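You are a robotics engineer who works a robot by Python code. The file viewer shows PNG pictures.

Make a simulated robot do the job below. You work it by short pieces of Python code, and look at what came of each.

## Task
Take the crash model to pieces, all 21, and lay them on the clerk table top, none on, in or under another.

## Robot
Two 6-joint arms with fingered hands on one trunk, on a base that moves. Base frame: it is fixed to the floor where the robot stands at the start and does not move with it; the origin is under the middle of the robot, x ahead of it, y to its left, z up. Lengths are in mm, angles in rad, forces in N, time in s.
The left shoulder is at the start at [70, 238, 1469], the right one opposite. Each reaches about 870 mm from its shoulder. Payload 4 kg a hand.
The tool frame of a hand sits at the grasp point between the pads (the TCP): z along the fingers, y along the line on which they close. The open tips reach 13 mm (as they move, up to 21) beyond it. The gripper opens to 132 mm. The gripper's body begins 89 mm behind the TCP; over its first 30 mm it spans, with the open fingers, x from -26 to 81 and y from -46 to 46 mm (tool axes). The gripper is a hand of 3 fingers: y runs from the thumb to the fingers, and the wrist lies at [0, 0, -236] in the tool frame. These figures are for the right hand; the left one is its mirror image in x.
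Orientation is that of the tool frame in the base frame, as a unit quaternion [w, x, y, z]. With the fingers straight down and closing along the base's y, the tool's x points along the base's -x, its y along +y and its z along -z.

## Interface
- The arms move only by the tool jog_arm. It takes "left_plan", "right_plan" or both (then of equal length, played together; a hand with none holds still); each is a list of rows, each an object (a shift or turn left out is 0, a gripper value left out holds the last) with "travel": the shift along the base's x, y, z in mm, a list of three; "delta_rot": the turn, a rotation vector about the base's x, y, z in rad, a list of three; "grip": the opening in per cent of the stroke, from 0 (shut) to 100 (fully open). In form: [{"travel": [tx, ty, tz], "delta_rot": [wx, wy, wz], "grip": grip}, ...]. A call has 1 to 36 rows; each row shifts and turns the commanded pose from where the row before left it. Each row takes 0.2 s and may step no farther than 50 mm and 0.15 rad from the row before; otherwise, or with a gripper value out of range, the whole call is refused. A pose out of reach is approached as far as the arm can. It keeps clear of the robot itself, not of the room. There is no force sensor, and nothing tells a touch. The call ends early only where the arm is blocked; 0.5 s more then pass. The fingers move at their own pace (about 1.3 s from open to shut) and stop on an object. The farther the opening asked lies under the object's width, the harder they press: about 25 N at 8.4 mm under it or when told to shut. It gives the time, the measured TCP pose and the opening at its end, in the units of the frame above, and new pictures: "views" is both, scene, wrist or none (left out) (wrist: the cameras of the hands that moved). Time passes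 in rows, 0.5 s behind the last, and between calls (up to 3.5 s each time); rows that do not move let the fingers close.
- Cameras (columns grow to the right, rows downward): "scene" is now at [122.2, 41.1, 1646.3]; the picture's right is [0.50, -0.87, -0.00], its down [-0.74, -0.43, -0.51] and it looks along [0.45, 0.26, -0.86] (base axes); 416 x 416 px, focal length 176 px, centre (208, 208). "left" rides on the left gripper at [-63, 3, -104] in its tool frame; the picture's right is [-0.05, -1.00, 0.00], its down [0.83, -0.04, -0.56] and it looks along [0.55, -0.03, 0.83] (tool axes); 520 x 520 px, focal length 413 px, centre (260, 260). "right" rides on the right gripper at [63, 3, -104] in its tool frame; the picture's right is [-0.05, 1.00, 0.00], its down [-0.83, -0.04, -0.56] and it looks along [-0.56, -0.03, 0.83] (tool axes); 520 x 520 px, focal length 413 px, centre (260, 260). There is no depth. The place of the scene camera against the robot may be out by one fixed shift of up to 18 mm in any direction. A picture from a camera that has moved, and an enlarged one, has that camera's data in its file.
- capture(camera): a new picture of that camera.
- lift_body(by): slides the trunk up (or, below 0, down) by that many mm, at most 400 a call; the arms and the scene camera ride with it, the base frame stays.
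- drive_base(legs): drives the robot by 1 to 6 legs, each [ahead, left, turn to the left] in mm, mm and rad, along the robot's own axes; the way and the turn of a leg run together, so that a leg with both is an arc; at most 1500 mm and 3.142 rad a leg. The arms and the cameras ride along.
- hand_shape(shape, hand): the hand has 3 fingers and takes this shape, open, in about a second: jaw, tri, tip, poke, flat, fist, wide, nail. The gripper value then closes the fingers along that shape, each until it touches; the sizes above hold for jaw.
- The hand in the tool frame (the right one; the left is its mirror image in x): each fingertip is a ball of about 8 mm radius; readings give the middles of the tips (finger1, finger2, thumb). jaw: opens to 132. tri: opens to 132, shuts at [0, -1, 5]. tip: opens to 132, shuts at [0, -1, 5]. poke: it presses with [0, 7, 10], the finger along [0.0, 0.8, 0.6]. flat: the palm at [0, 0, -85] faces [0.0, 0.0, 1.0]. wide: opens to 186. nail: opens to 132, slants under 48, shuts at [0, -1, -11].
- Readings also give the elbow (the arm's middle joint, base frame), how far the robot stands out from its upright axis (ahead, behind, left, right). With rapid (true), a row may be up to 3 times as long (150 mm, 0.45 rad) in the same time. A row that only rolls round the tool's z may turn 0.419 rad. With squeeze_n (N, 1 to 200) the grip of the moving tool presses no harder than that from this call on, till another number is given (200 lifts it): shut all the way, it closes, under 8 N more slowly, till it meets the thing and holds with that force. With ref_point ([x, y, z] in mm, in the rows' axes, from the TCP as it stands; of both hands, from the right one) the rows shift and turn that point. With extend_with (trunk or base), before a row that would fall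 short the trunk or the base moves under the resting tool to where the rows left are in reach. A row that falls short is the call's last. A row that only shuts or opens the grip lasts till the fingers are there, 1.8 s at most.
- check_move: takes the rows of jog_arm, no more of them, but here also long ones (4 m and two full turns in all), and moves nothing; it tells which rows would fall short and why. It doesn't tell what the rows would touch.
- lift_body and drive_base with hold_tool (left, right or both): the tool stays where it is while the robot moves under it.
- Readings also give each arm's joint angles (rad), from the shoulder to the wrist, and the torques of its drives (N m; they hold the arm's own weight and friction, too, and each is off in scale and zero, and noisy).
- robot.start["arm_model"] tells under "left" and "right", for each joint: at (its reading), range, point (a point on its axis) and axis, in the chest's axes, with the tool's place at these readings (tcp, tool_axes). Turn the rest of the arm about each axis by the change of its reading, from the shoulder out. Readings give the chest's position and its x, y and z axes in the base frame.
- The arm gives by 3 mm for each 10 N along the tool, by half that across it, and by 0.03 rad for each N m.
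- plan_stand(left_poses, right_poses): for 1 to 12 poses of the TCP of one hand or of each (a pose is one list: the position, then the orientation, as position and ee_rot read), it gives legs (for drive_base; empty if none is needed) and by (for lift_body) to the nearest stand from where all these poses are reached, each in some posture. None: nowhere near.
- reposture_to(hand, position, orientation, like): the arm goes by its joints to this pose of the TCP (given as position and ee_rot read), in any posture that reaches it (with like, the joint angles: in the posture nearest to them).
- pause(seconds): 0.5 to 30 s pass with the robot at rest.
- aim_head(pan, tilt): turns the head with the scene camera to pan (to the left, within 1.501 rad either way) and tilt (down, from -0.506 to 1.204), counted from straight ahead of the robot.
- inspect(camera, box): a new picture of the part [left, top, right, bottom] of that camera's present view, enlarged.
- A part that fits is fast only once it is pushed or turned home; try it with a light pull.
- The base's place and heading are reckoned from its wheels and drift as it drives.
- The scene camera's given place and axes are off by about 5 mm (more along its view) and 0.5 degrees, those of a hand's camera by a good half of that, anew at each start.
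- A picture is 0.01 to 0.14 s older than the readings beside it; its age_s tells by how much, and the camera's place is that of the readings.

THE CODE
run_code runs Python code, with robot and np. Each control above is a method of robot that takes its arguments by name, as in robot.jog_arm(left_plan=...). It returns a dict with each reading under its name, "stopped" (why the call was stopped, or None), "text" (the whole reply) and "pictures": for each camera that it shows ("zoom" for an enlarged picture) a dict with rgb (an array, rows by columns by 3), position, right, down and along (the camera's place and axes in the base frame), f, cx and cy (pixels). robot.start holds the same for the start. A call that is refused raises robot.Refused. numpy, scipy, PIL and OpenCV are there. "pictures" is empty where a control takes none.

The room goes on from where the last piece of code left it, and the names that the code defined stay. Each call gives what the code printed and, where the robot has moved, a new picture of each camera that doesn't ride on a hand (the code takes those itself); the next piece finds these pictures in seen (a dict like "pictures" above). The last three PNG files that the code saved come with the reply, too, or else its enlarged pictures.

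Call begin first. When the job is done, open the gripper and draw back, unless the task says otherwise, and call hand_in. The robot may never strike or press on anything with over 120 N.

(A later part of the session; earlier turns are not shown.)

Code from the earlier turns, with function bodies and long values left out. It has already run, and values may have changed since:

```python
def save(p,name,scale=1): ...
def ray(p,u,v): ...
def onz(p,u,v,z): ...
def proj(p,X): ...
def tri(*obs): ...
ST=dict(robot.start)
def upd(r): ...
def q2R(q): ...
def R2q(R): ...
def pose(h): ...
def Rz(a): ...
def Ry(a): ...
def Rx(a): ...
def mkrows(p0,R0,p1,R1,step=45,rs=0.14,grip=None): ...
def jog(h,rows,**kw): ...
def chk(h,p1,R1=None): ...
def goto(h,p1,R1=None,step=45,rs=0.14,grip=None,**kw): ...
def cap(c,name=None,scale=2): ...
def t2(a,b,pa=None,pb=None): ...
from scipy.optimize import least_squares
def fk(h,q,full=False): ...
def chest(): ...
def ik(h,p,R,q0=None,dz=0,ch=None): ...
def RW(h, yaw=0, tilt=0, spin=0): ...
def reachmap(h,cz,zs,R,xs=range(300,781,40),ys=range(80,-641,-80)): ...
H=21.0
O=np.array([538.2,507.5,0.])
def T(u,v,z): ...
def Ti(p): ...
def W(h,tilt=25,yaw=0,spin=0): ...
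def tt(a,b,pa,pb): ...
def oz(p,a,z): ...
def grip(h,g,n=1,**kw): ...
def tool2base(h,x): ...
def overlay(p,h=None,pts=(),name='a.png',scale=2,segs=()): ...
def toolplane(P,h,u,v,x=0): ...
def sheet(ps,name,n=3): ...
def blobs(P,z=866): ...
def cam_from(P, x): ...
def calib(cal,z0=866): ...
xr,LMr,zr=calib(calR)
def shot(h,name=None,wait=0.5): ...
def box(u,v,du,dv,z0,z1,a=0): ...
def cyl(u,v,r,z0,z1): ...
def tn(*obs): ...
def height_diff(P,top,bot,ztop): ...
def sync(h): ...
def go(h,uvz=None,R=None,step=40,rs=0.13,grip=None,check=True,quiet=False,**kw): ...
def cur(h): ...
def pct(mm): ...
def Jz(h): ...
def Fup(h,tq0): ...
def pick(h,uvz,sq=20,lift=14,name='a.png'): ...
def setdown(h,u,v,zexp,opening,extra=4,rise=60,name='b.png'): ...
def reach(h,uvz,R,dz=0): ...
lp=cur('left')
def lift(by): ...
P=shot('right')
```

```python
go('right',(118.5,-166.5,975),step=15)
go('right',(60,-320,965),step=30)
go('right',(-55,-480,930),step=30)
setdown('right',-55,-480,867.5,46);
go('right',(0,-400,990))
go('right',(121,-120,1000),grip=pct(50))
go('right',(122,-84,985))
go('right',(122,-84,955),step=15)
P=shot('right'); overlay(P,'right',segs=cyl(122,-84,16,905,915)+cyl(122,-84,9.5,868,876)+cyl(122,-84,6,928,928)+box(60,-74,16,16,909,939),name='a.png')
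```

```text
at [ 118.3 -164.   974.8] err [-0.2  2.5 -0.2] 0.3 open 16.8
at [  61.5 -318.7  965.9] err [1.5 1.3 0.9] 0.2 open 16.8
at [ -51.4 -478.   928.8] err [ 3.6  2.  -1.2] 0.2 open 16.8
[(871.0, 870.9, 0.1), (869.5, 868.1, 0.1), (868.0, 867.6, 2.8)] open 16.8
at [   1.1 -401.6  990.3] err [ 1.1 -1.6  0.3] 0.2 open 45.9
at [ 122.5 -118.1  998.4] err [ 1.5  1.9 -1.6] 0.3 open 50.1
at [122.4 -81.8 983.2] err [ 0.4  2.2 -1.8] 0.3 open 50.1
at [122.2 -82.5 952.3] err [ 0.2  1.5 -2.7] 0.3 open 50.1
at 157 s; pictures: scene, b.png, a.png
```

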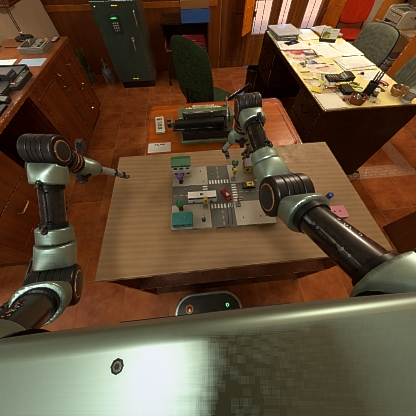

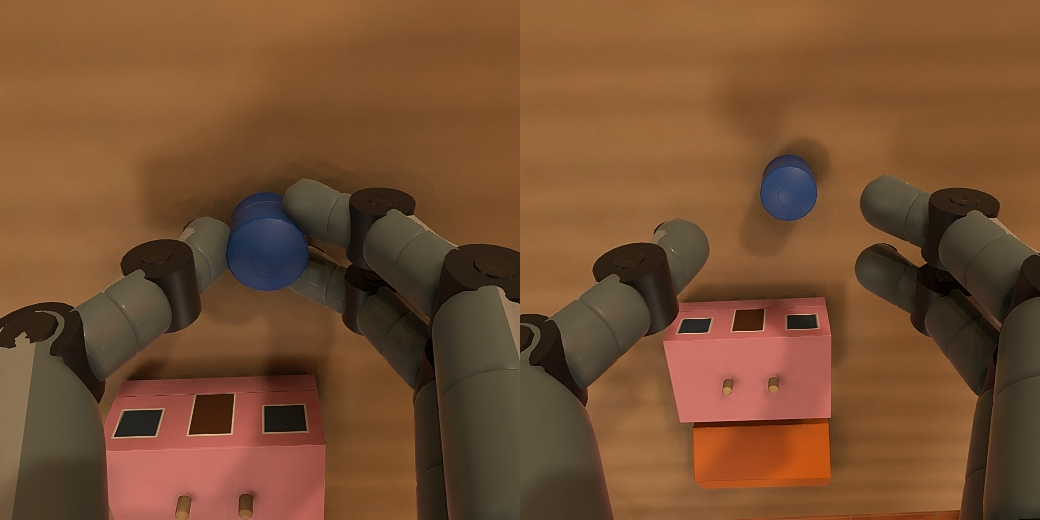

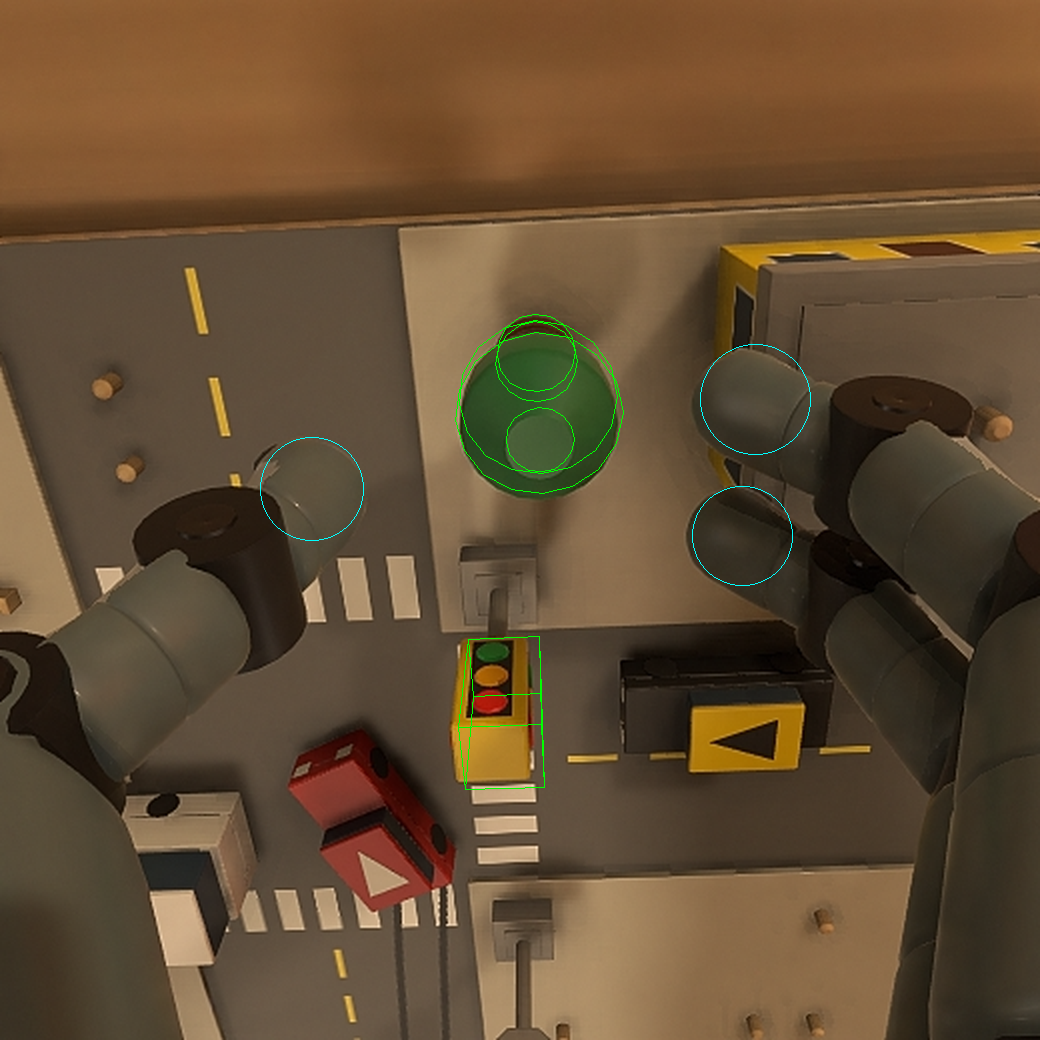

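```python
grip('right',pct(40))
pick('right',(121.5,-83.5,917),15);
```

```text
at [123.3 -81.6 917.2] err [1.8 1.9 0.2] 0.5 open 40.6
held 23.5 [[11.9, 18.2, 4.6], [-11.7, 18.5, 4.7], [-0.1, -19.8, 4.2]]
at [122.5 -82.4 930.1] err [ 1.   1.1 -0.9] 0.4 open 23.4
F 0.9
at 163 s; pictures: scene, a.png
```

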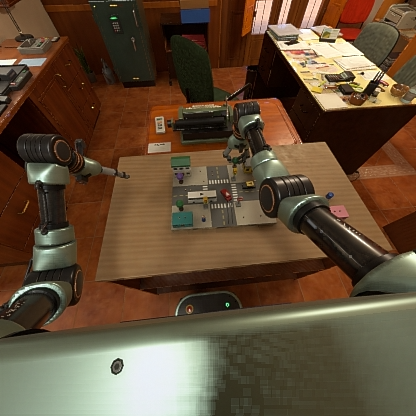

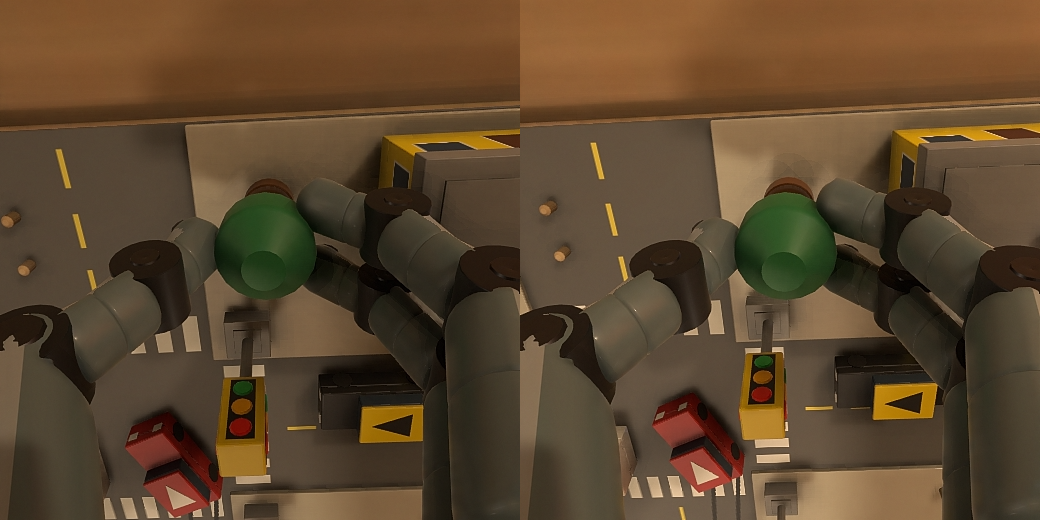

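```python
go('right',(121.5,-83.5,1000),step=15)
go('right',(90,-300,1000),step=30)
go('right',(-55,-390,950),step=30)
setdown('right',-55,-390,899,48);
go('right',(60,-300,990))
go('right',(118.5,-166.5,985),grip=pct(96))
go('right',(118.5,-166.5,950),step=15)
P=shot('right'); overlay(P,'right',segs=box(119,-166.5,54,81,910,920)+box(119,-166.5,50,77,868,910),name='a.png')
```

```text
at [ 122.3  -81.1 1000.4] err [0.8 2.4 0.4] 0.4 open 23.4
at [  90.4 -301.1 1000. ] err [ 0.4 -1.1  0. ] 0.3 open 23.4
at [ -53.1 -389.5  949.5] err [ 1.9  0.5 -0.5] 0.3 open 23.7
[(902.5, 901.5, 0.1), (901.0, 900.0, 0.1), (899.5, 898.8, -0.3), (898.0, 896.3, -1.1), (896.5, 896.6, -0.4), (895.0, 896.1, 2.3)] open 23.7
at [  62.2 -298.7  989.7] err [ 2.2  1.3 -0.3] 0.3 open 48.6
at [ 121.4 -163.9  985.7] err [2.9 2.6 0.7] 0.4 open 92.8
at [ 120.2 -164.   950.5] err [1.7 2.5 0.5] 0.4 open 92.8
at 183 s; pictures: scene, b.png, a.png
```

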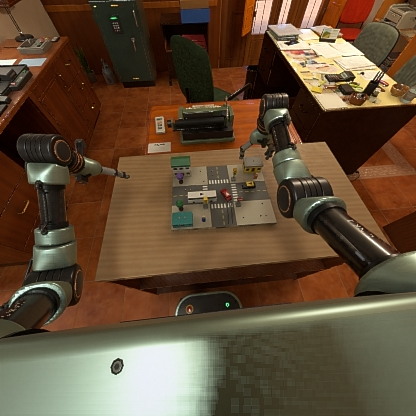

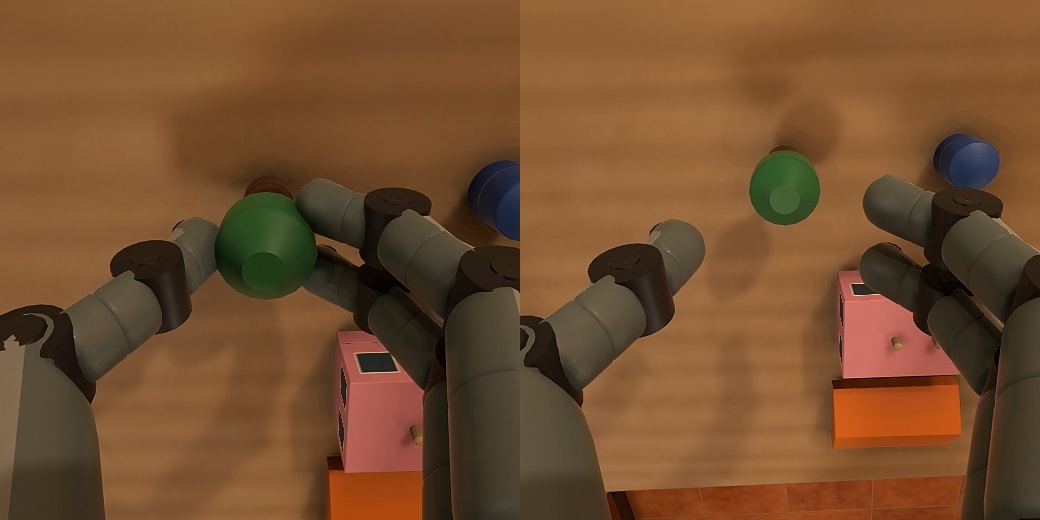

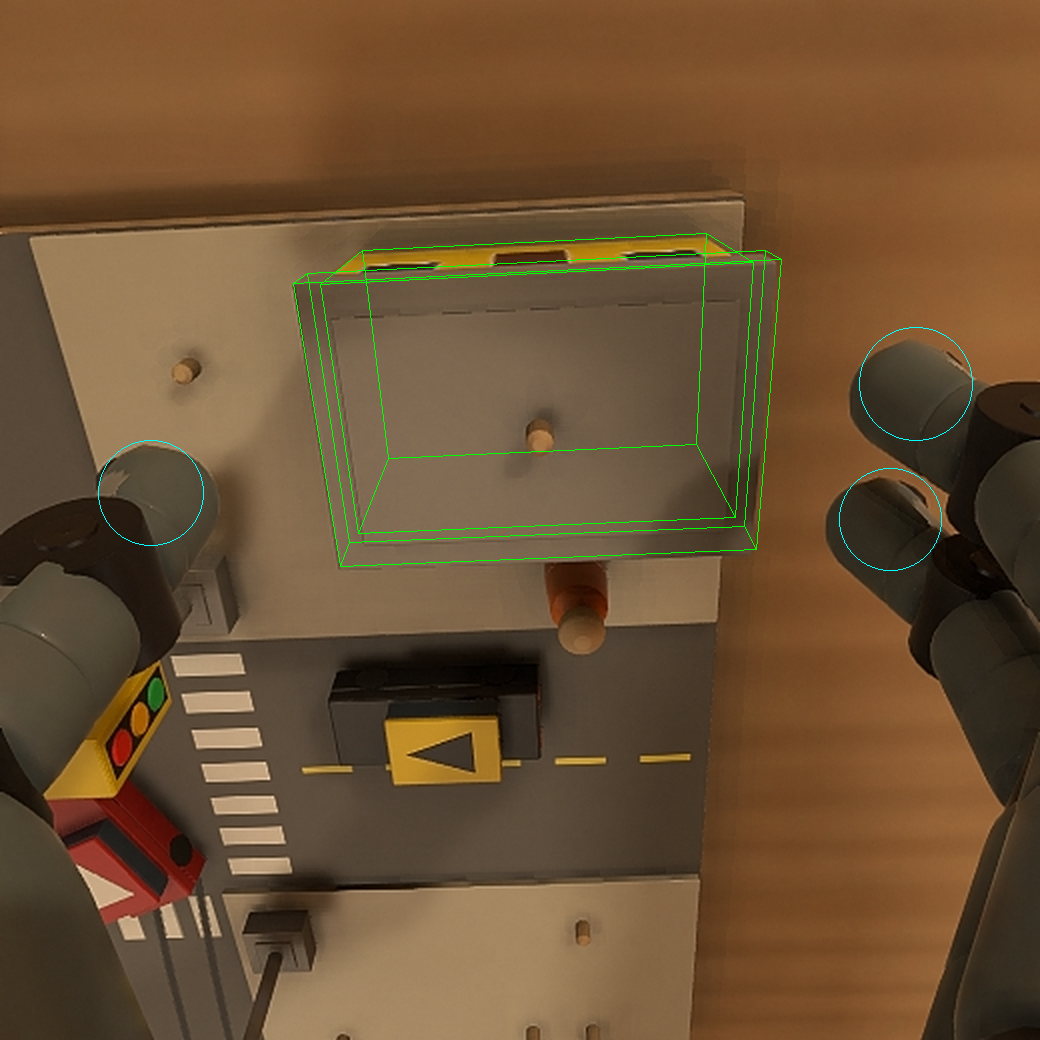

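```python
pick('right',(117.5,-168,920.5),18);
```

```text
at [ 119.2 -166.9  922.1] err [1.7 1.1 1.6] 0.4 open 92.8
held 77.8 [[12.2, 46.0, 4.1], [-11.5, 46.0, 4.2], [0.8, -47.7, 3.3]]
at [ 118.8 -166.9  934.6] err [1.3 1.1 0.1] 0.4 open 75.3
F -0.1
at 188 s; pictures: scene, a.png
```

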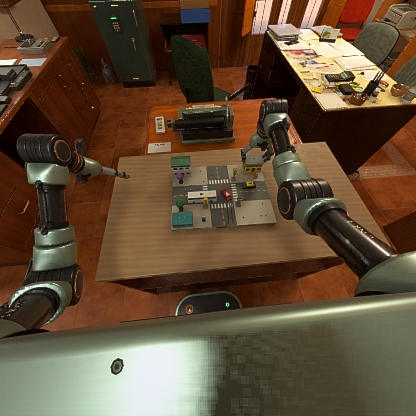

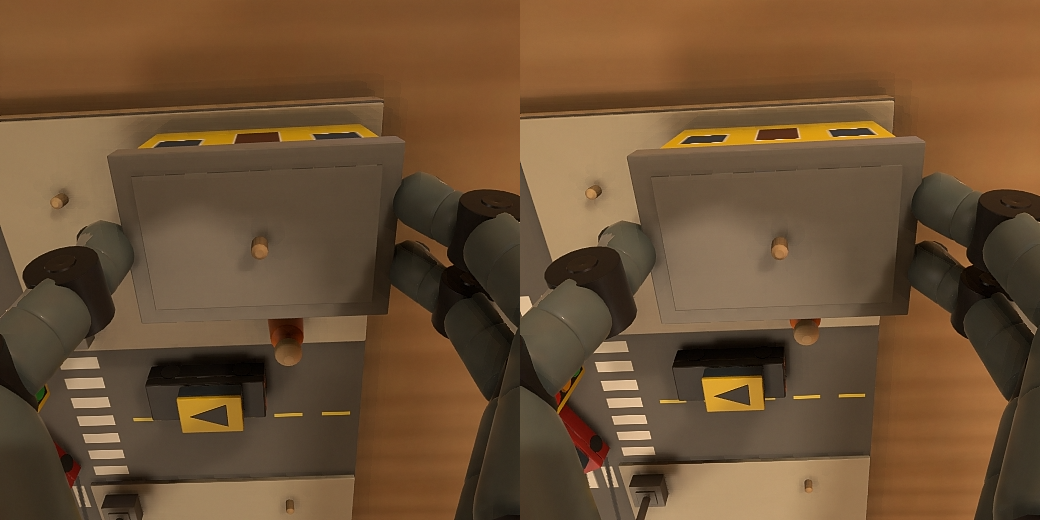

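```python
go('right',(117.5,-168,960),step=12)
go('right',(90,-320,950),step=25)
go('right',(30,-420,920),step=25)
setdown('right',30,-420,865.5,96);
go('right',(90,-300,960))
go('right',(117.5,-168,960),grip=pct(94))
go('right',(117.5,-168,935),step=15)
P=shot('right'); overlay(P,'right',segs=box(119,-166.5,50,77,868,906),name='a.png')
```

```text
at [ 118.1 -167.2  959.6] err [ 0.6  0.8 -0.4] 0.4 open 75.3
at [  90.3 -320.3  951. ] err [ 0.3 -0.3  1. ] 0.2 open 75.3
at [  31.6 -420.3  919.6] err [ 1.6 -0.3 -0.4] 0.3 open 75.3
[(869.0, 868.6, 0.8), (867.5, 867.4, 0.3), (866.0, 865.9, 0.9), (864.5, 865.6, 2.6)] open 74.9
at [  88.6 -299.1  959.6] err [-1.4  0.9 -0.4] 0.3 open 95.7
at [ 118.1 -165.2  959.7] err [ 0.6  2.8 -0.3] 0.3 open 94.7
at [ 117.5 -166.4  934.6] err [-0.   1.6 -0.4] 0.3 open 94.7
at 206 s; pictures: scene, b.png, a.png
```

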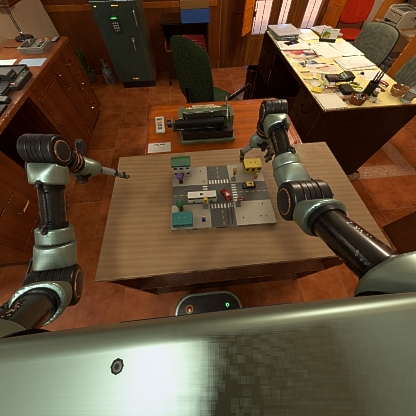

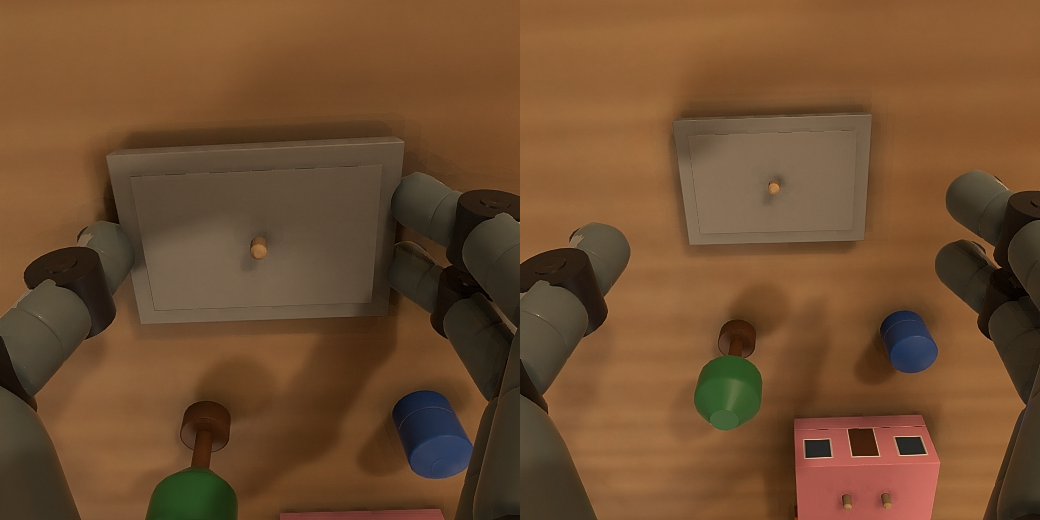

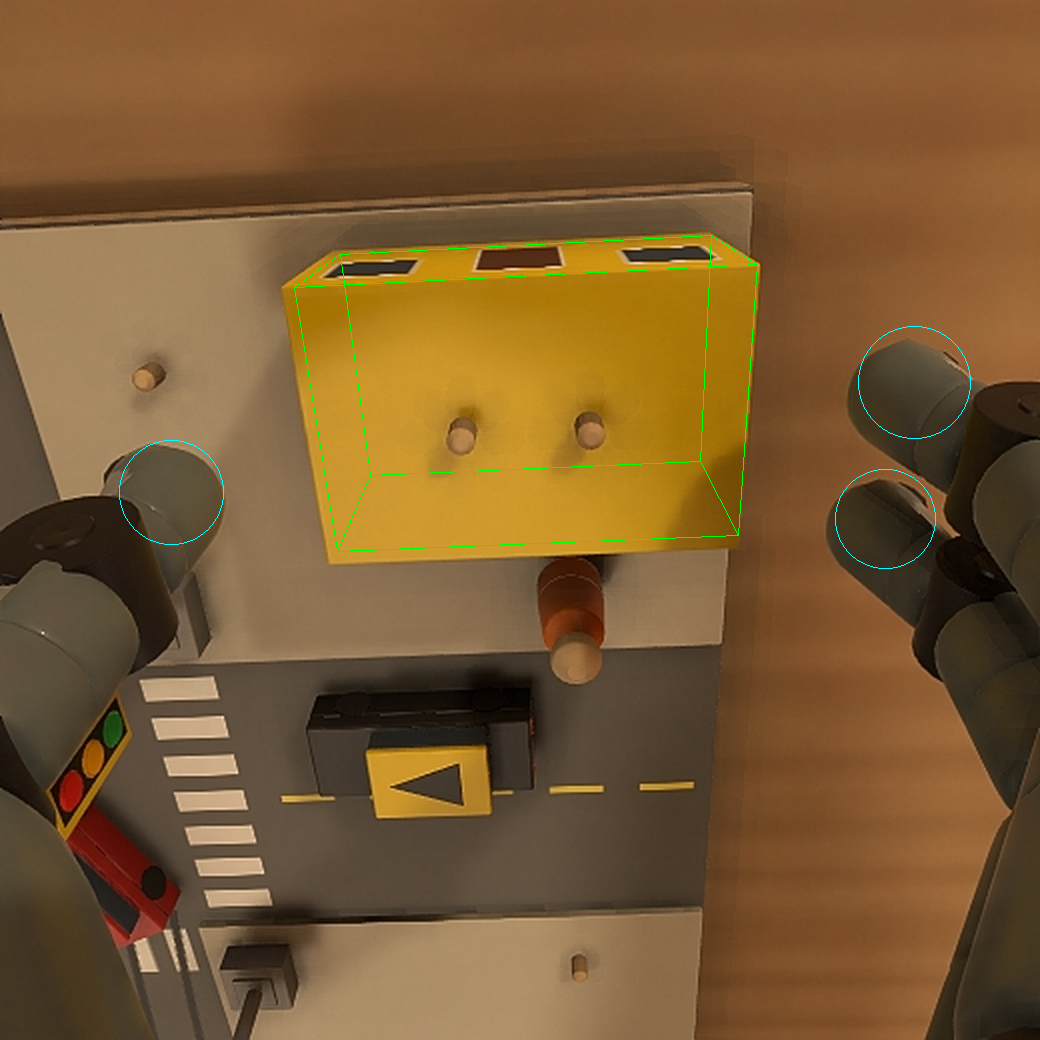

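```python
pick('right',(117.5,-167.5,896),20,name='c.png')
assert 65<ST['right_opening']<80
go('right',(117.5,-167.5,945),step=12)
go('right',(105,-315,930),step=25)
setdown('right',105,-315,877,94);
go('right',(62,-177,950),grip=pct(34))
go('right',(62,-177,922),step=15)
P=shot('right'); overlay(P,'right',segs=cyl(62.5,-175,7,868,890)+cyl(62.5,-175,5,897,897),name='a.png')
```

```text
at [ 119.4 -167.2  895.7] err [ 1.9  0.3 -0.3] 0.3 open 94.7
held 72.0 [[12.0, 43.0, 5.2], [-11.7, 43.6, 5.2], [-0.1, -45.6, 4.3]]
at [ 119.  -168.2  909.7] err [ 1.5 -0.7 -0.3] 0.3 open 72.0
F -0.8
at [ 118.8 -166.3  944.4] err [ 1.3  1.2 -0.6] 0.3 open 72.0
at [ 107.6 -313.9  929.3] err [ 2.6  1.1 -0.7] 0.4 open 72.0
[(880.5, 879.9, -0.5), (879.0, 879.4, -0.2), (877.5, 878.1, -0.6), (876.0, 876.4, 2.8)] open 72.0
at [  62.2 -174.5  948.5] err [ 0.2  2.5 -1.5] 0.3 open 34.6
at [  62.3 -175.   921.2] err [ 0.3  2.  -0.8] 0.3 open 34.6
at 227 s; pictures: scene, c.png, b.png, a.png
```

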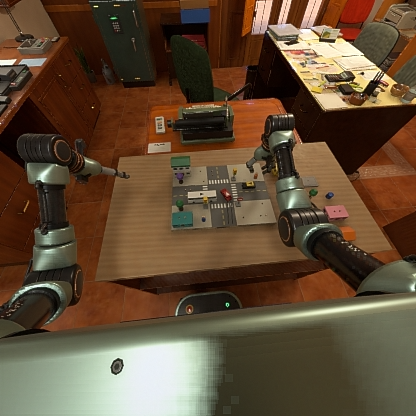

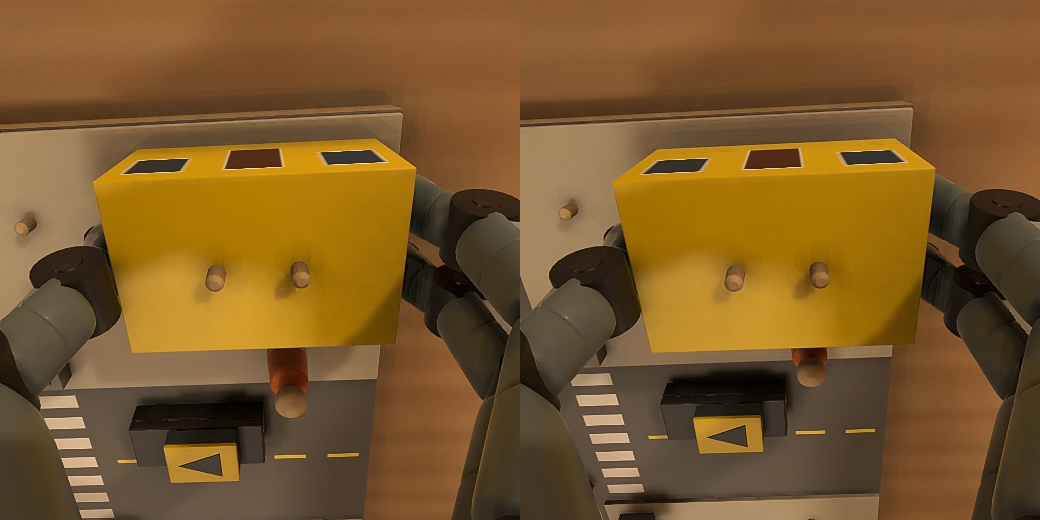

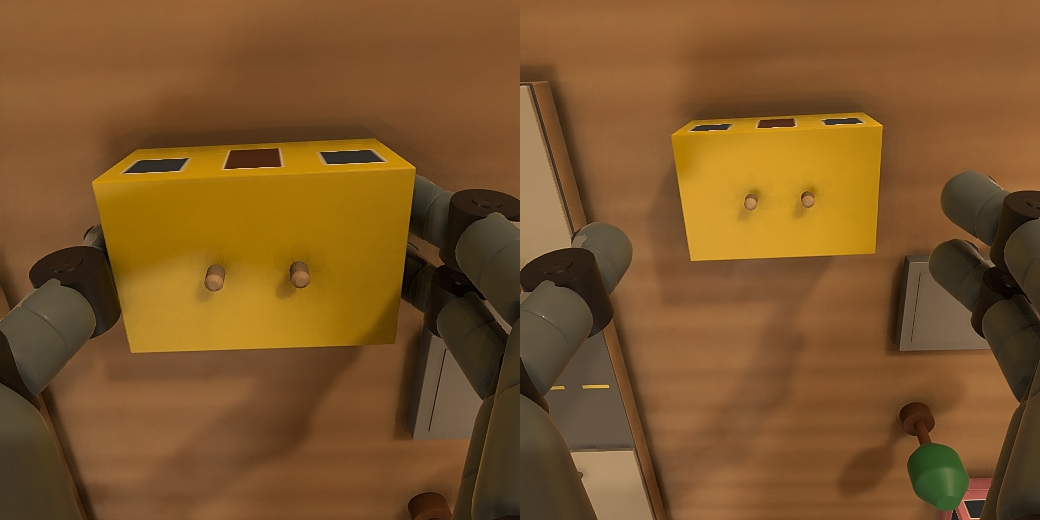

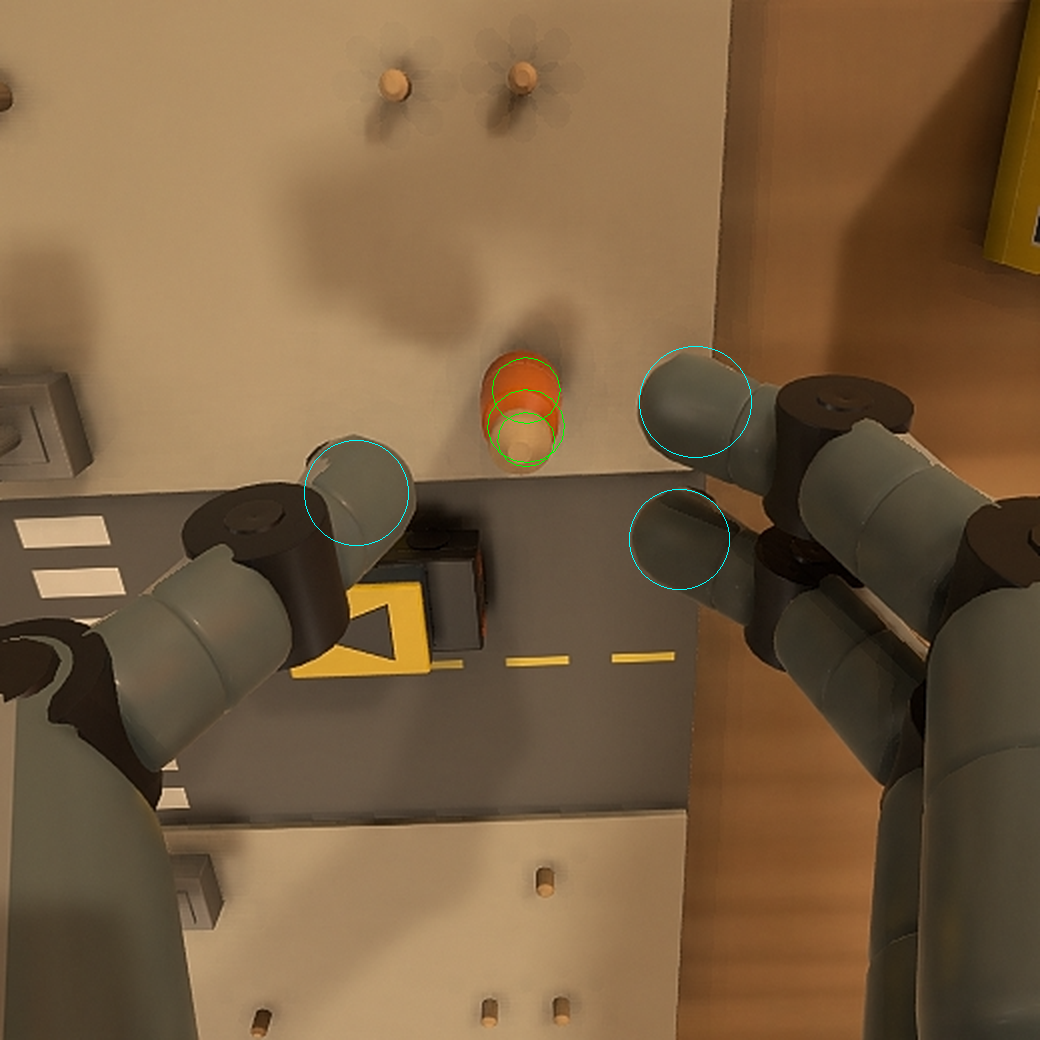

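```python
go('right',(62,-176,922),W('right',0),rs=0.05)
pick('right',(62,-176,887),12,name='a.png');
```

```text
at [  63.5 -174.4  920.8] err [ 1.5  1.6 -1.2] 0.1 open 34.6
at [  63.7 -175.4  887. ] err [1.7 0.6 0. ] 0.1 open 34.6
held 8.0 [[12.6, 9.6, 5.9], [-11.8, 9.4, 5.4], [0.1, -16.4, 3.7]]
at [  63.7 -175.3  901.6] err [1.7 0.7 0.6] 0.3 open 7.2
F -1.1
at 233 s; pictures: scene, a.png
```

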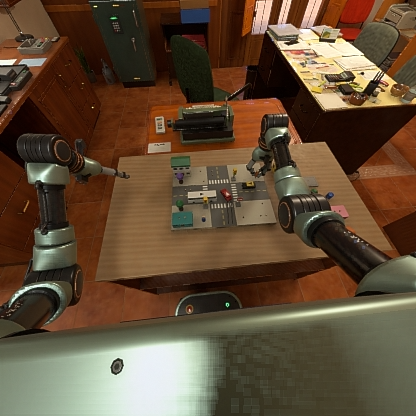

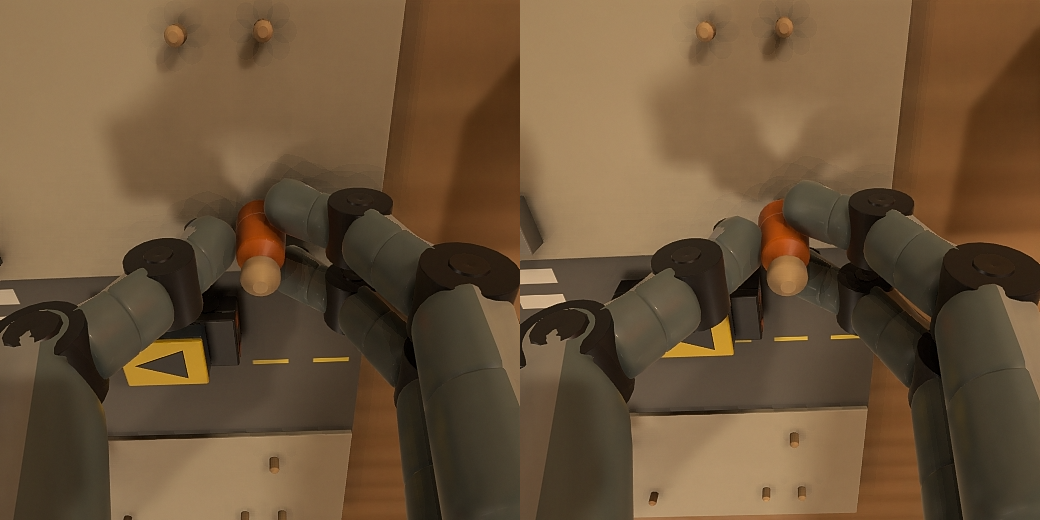

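```python
go('right',(62,-176,920),step=10)
go('right',(25,-295,915),step=25)
setdown('right',25,-295,868,34);
go('right',(17,-200,950),W('right',0,0,45),grip=pct(42))
go('right',(17,-137,950),W('right',0,0,90))
go('right',(17,-137,915),step=15)
P=shot('right'); overlay(P,'right',segs=box(18,-135.5,25,58,866,879)+box(18,-138,23,30,879,888),name='a.png')
```

```text
at [  63.8 -174.9  920.1] err [1.8 1.1 0.1] 0.3 open 7.2
at [  26.8 -293.5  912.7] err [ 1.8  1.5 -2.3] 0.3 open 7.2
[(871.5, 869.9, 0.3), (870.0, 869.5, -0.3), (868.5, 869.1, 0.8), (867.0, 868.7, 2.9)] open 6.2
at [  21.1 -199.9  951.3] err [4.1 0.1 1.3] 0.5 open 41.7
at [  18.3 -133.9  952. ] err [1.3 3.1 2. ] 0.5 open 41.7
at [  19.1 -136.3  915.1] err [2.1 0.7 0.1] 0.4 open 41.7
at 248 s; pictures: scene, b.png, a.png
```

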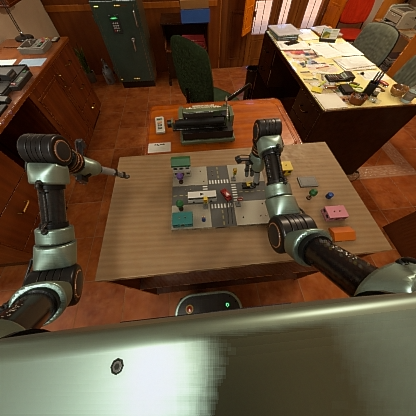

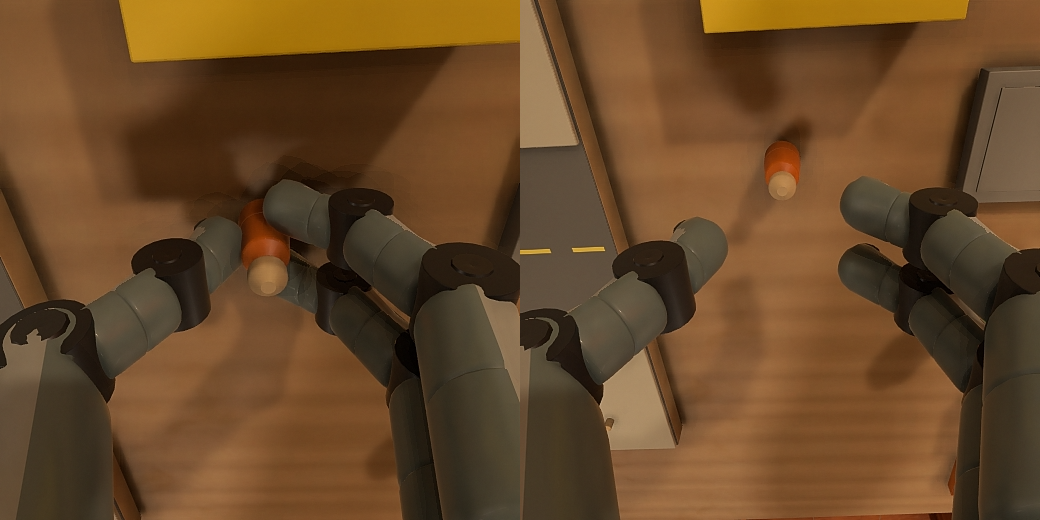

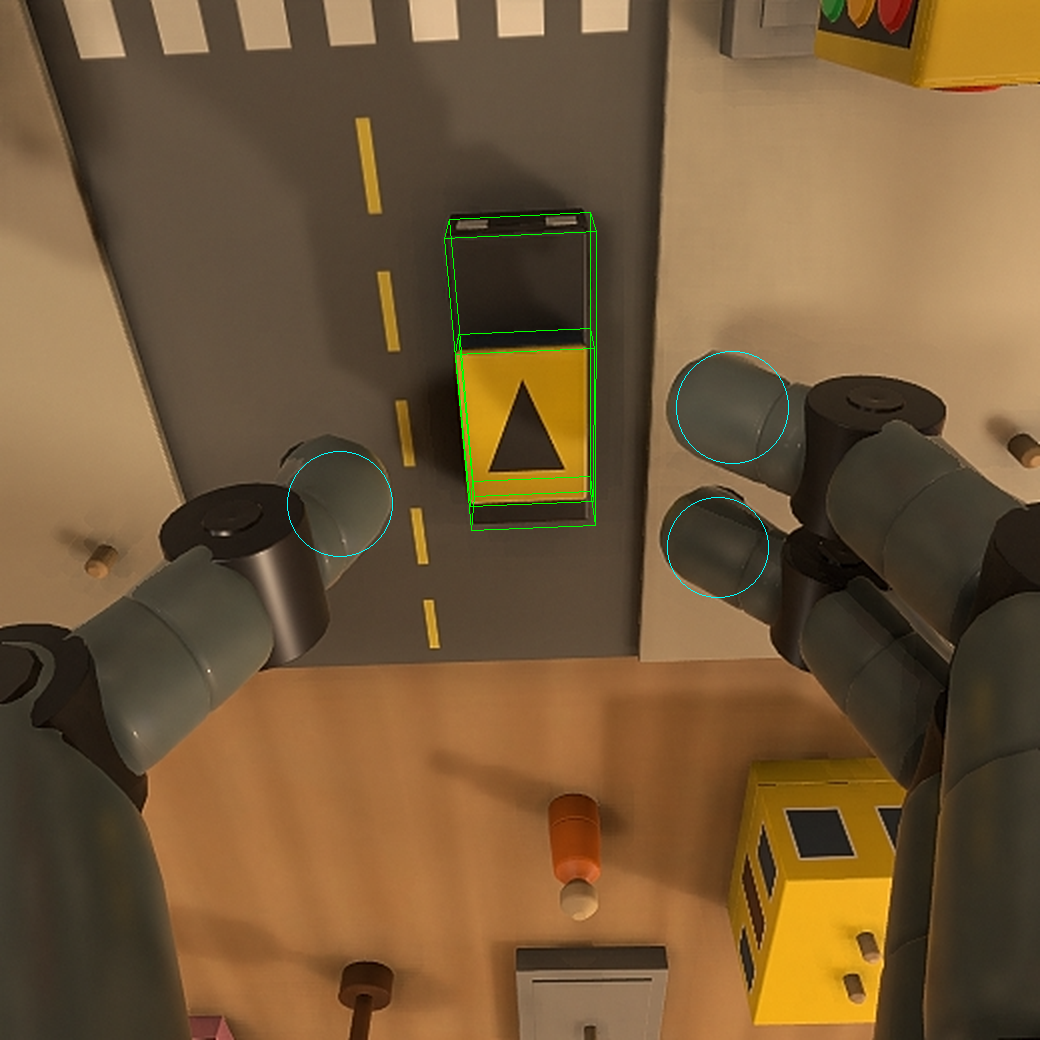

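```python
grip('right',pct(38))
pick('right',(16.5,-138,883),16,name='a.png');
```

```text
at [  19.3 -136.8  884. ] err [2.8 1.2 1. ] 0.2 open 37.3
held 20.3 [[11.4, 18.6, 5.4], [-12.1, 18.1, 5.0], [-0.1, -18.4, 3.8]]
at [  19.  -136.3  896. ] err [ 2.5  1.7 -1. ] 0.4 open 20.3
F -0.2
at 253 s; pictures: scene, a.png
```

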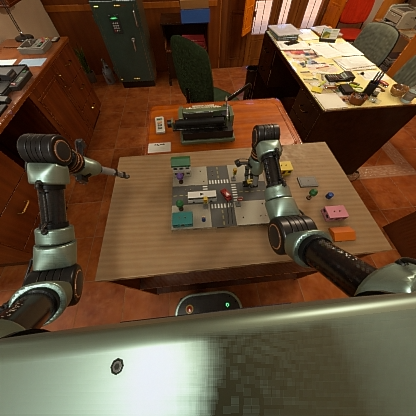

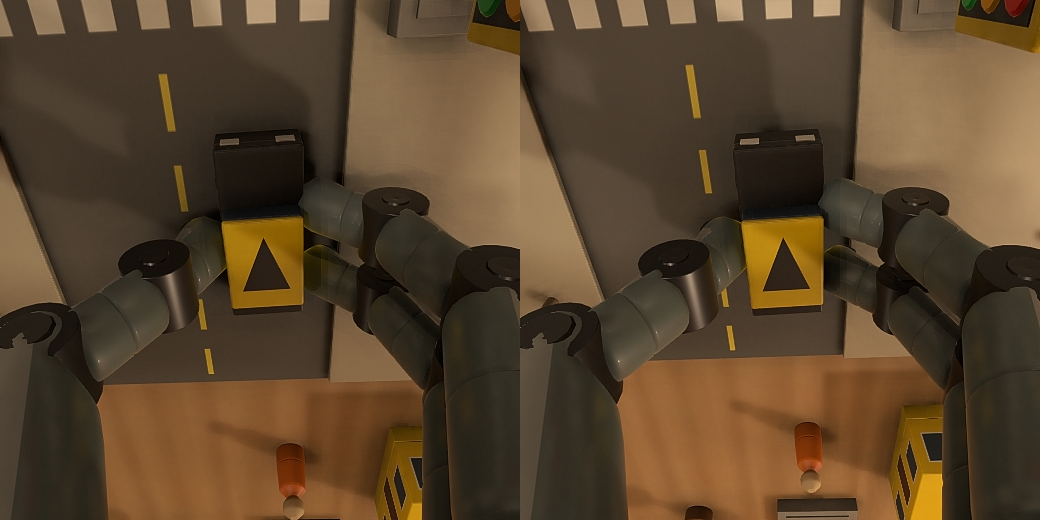

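```python
go('right',(16.5,-138,912),step=10)
go('right',(-60,-290,910),step=25)
setdown('right',-60,-290,866.5,40,rise=50);
go('right',(0,-230,965),W('right',0,0,45))
go('right',(50,-170,985),W('right',4,0,0))
for t in (0,4):
  for z in (990,960,930): print(t,z,chk('right',T(59,-74,z),W('right',t))[:150])
```

```text
at [  18.4 -137.   911.5] err [ 1.9  1.  -0.5] 0.4 open 20.3
at [ -58.4 -290.5  910.3] err [ 1.6 -0.5  0.3] 0.4 open 20.3
[(870.0, 869.8, 0.0), (868.5, 868.0, 0.2), (867.0, 868.2, 0.1), (865.5, 866.0, 1.5), (864.0, 865.5, 3.7)] open 20.5
Traceback (most recent call last):
  File "code42", line 5, in <module>
    go('right',(0,-230,965),W('right',0,0,45))
    ~~^^^^^^^^^^^^^^^^^^^^^^^^^^^^^^^^^^^^^^^^
  File "code24", line 12, in go
    if not t.startswith('every row'): raise RuntimeError(t)
                                      ^^^^^^^^^^^^^^^^^^^^^
RuntimeError: right hand would fall short: row 1 (row 1: joint 5 at its end (1 is at the shoulder); short by 47.0 mm and 0.367 rad; the last pose is in reach with the trunk moved by 50.0 mm; with extend_with the robot looks for a place from which the rows are in reach)
right fingertips at the last pose, as now bent (base frame): [[653.0, 294.0, 960.0], [643.0, 272.0, 960.0], [596.0, 306.0, 961.0]]
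at 263 s; pictures: scene, b.png
```

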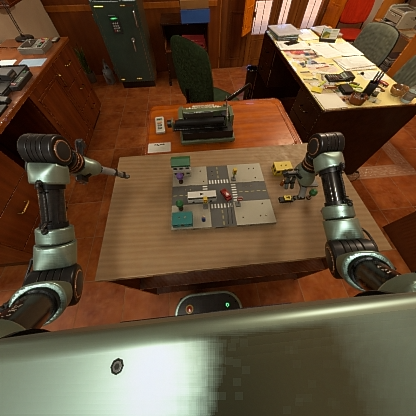

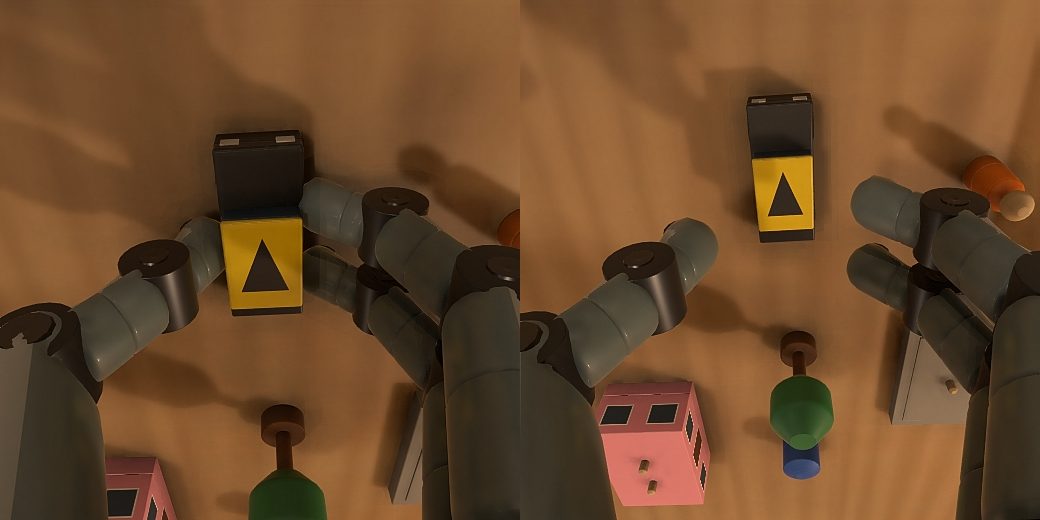

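```python
lift(80)
go('right',(10,-200,1010),W('right',15,0,45))
go('right',(20,-190,1020),W('right',20,0,0),grip=100)
def drive(legs):
    r=upd(robot.drive_base(legs=legs))
    for h in('left','right'): sync(h)
    print(ST['robot x, y, heading'],Ti(ST['robot x, y, heading'][:2]+[0]))
drive([[0,70,0]])
def register(P,LM,apply=True):
    global O,H
    B=np.array([b[2][:2] for b in blobs(P,866)]); A=[];C=[]
    for b in B:
        d=np.linalg.norm(LM-b,axis=1)
        if d.min()<6.5: A.append(LM[np.argmin(d)]);C.append(b)
    A=np.array(A);C=np.array(C)
    s=least_squares(lambda x:(A@Rz(x[2]).as_matrix()[:2,:2].T+x[:2]-C).ravel(),[0,0,0],loss='soft_l1',f_scale=.5)
    print('matched',len(A),'of',len(B),'shift',np.round(s.x,2).tolist(),'rms',np.sqrt(np.mean(s.fun**2)).round(2))
    if apply: O=T(s.x[0],s.x[1],0); H=H+s.x[2]
P=shot('right','a.png'); register(P,LMr,False)
```

```text
chest [-26.9, 374.7, 1397.8] [  -3.9  419.3 1090.8] [ -57.9 -287.1  992.4]
at [   9.5 -201.4 1009.7] err [-0.5 -1.4 -0.3] 0.3 open 40.5
at [  18.8 -191.5 1019.7] err [-1.2 -1.5 -0.3] 0.3 open 131.5
[-58.7, 440.0, 0.387] [-581.4  150.9    0. ]
matched 21 of 30 shift [0.55, -0.88, -0.06] rms 0.48
at 271 s; pictures: scene, a.png
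```

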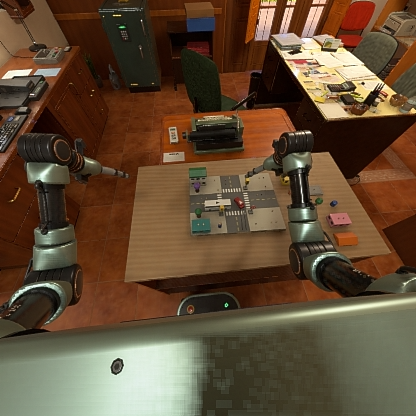

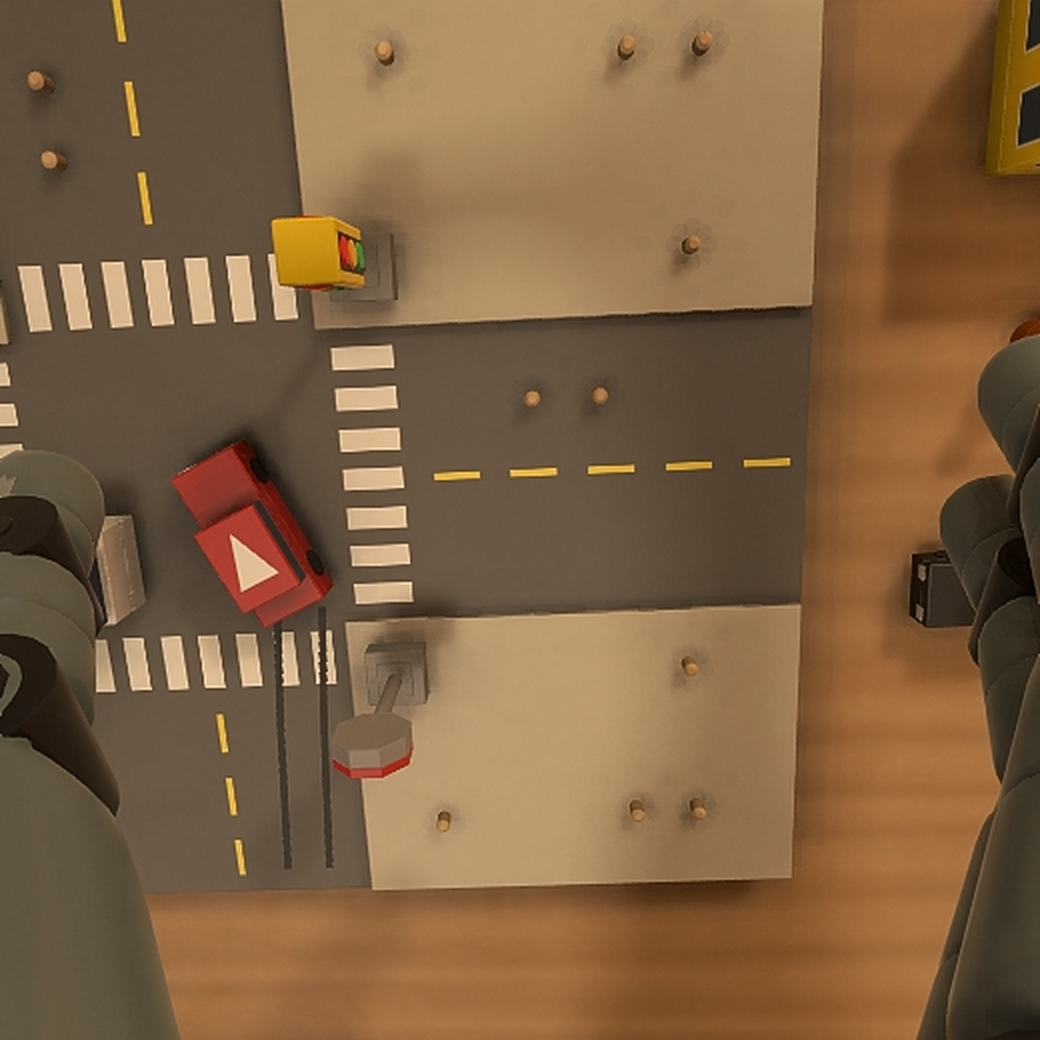

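```python
go('right',(59.5,-73.5,1000),W('right',0),grip=pct(38))
go('right',(59.5,-73.5,960),step=15)
P=shot('right'); overlay(P,'right',segs=box(60,-73.5,16,16,909,939)+box(60,-73.5,20,20,868,877),name='a.png')
```

```text
at [ 58.3 -76.1 999.1] err [-1.2 -2.6 -0.9] 0.2 open 72.4
at [ 58.3 -76.1 959.4] err [-1.2 -2.6 -0.6] 0.2 open 37.5
at 274 s; pictures: scene, a.png
```

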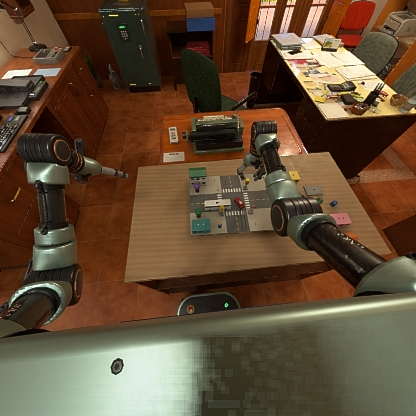

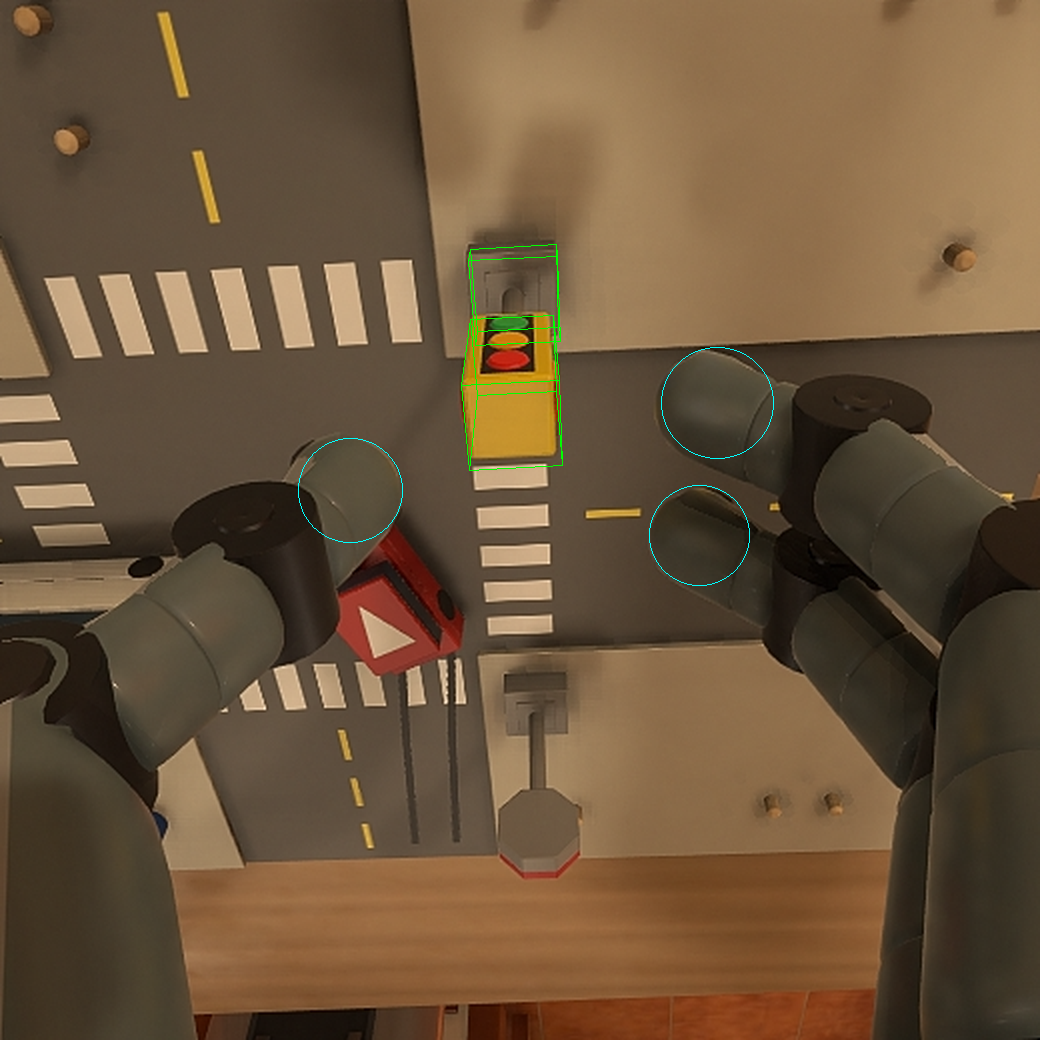

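```python
go('right',(61.3,-71.3,958),step=10)
pick('right',(61.3,-71.3,930),12,name='a.png');
```

```text
at [ 59.9 -74.5 956.8] err [-1.4 -3.2 -1.2] 0.2 open 38.0
at [ 61.8 -74.2 929.9] err [ 0.5 -2.9 -0.1] 0.1 open 38.0
held 7.2 [[11.9, 15.8, 5.4], [-12.3, 8.0, 5.4], [0.0, -14.0, 5.6]]
at [ 61.3 -74.4 940.6] err [ 0.  -3.1 -3.4] 0.4 open 3.7
F -4.7
at 279 s; pictures: scene, a.png
```

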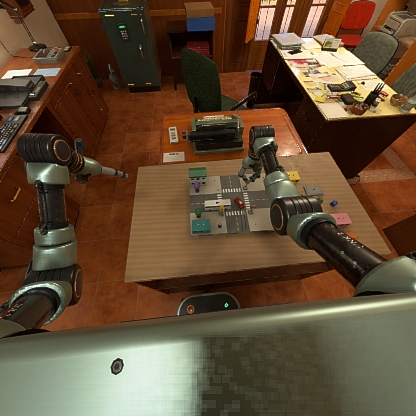

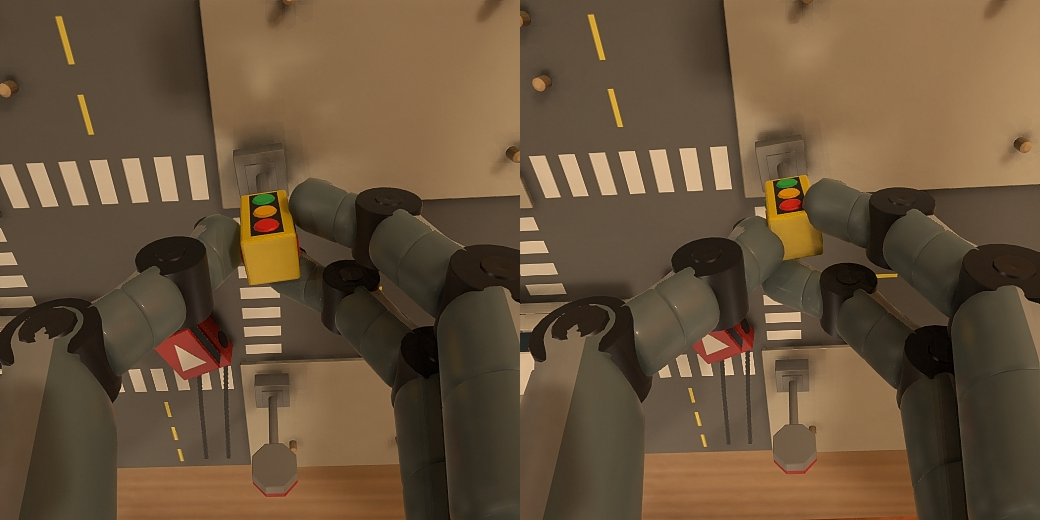

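```python
grip('right',pct(36))
go('right',(61.3,-71.3,955),step=10)
P=shot('right'); overlay(P,'right',segs=box(60.5,-73.2,16,16,909,939)+box(60.5,-73.2,20,20,868,877),name='a.png')
Z=robot.inspect(camera='scene',box=[215,150,275,210])['pictures']['zoom']; save(Z,'b.png',2)
```

```text
at [ 61.9 -74.4 953.2] err [ 0.6 -3.1 -1.8] 0.1 open 35.1
at 282 s; pictures: scene, a.png, b.png
```

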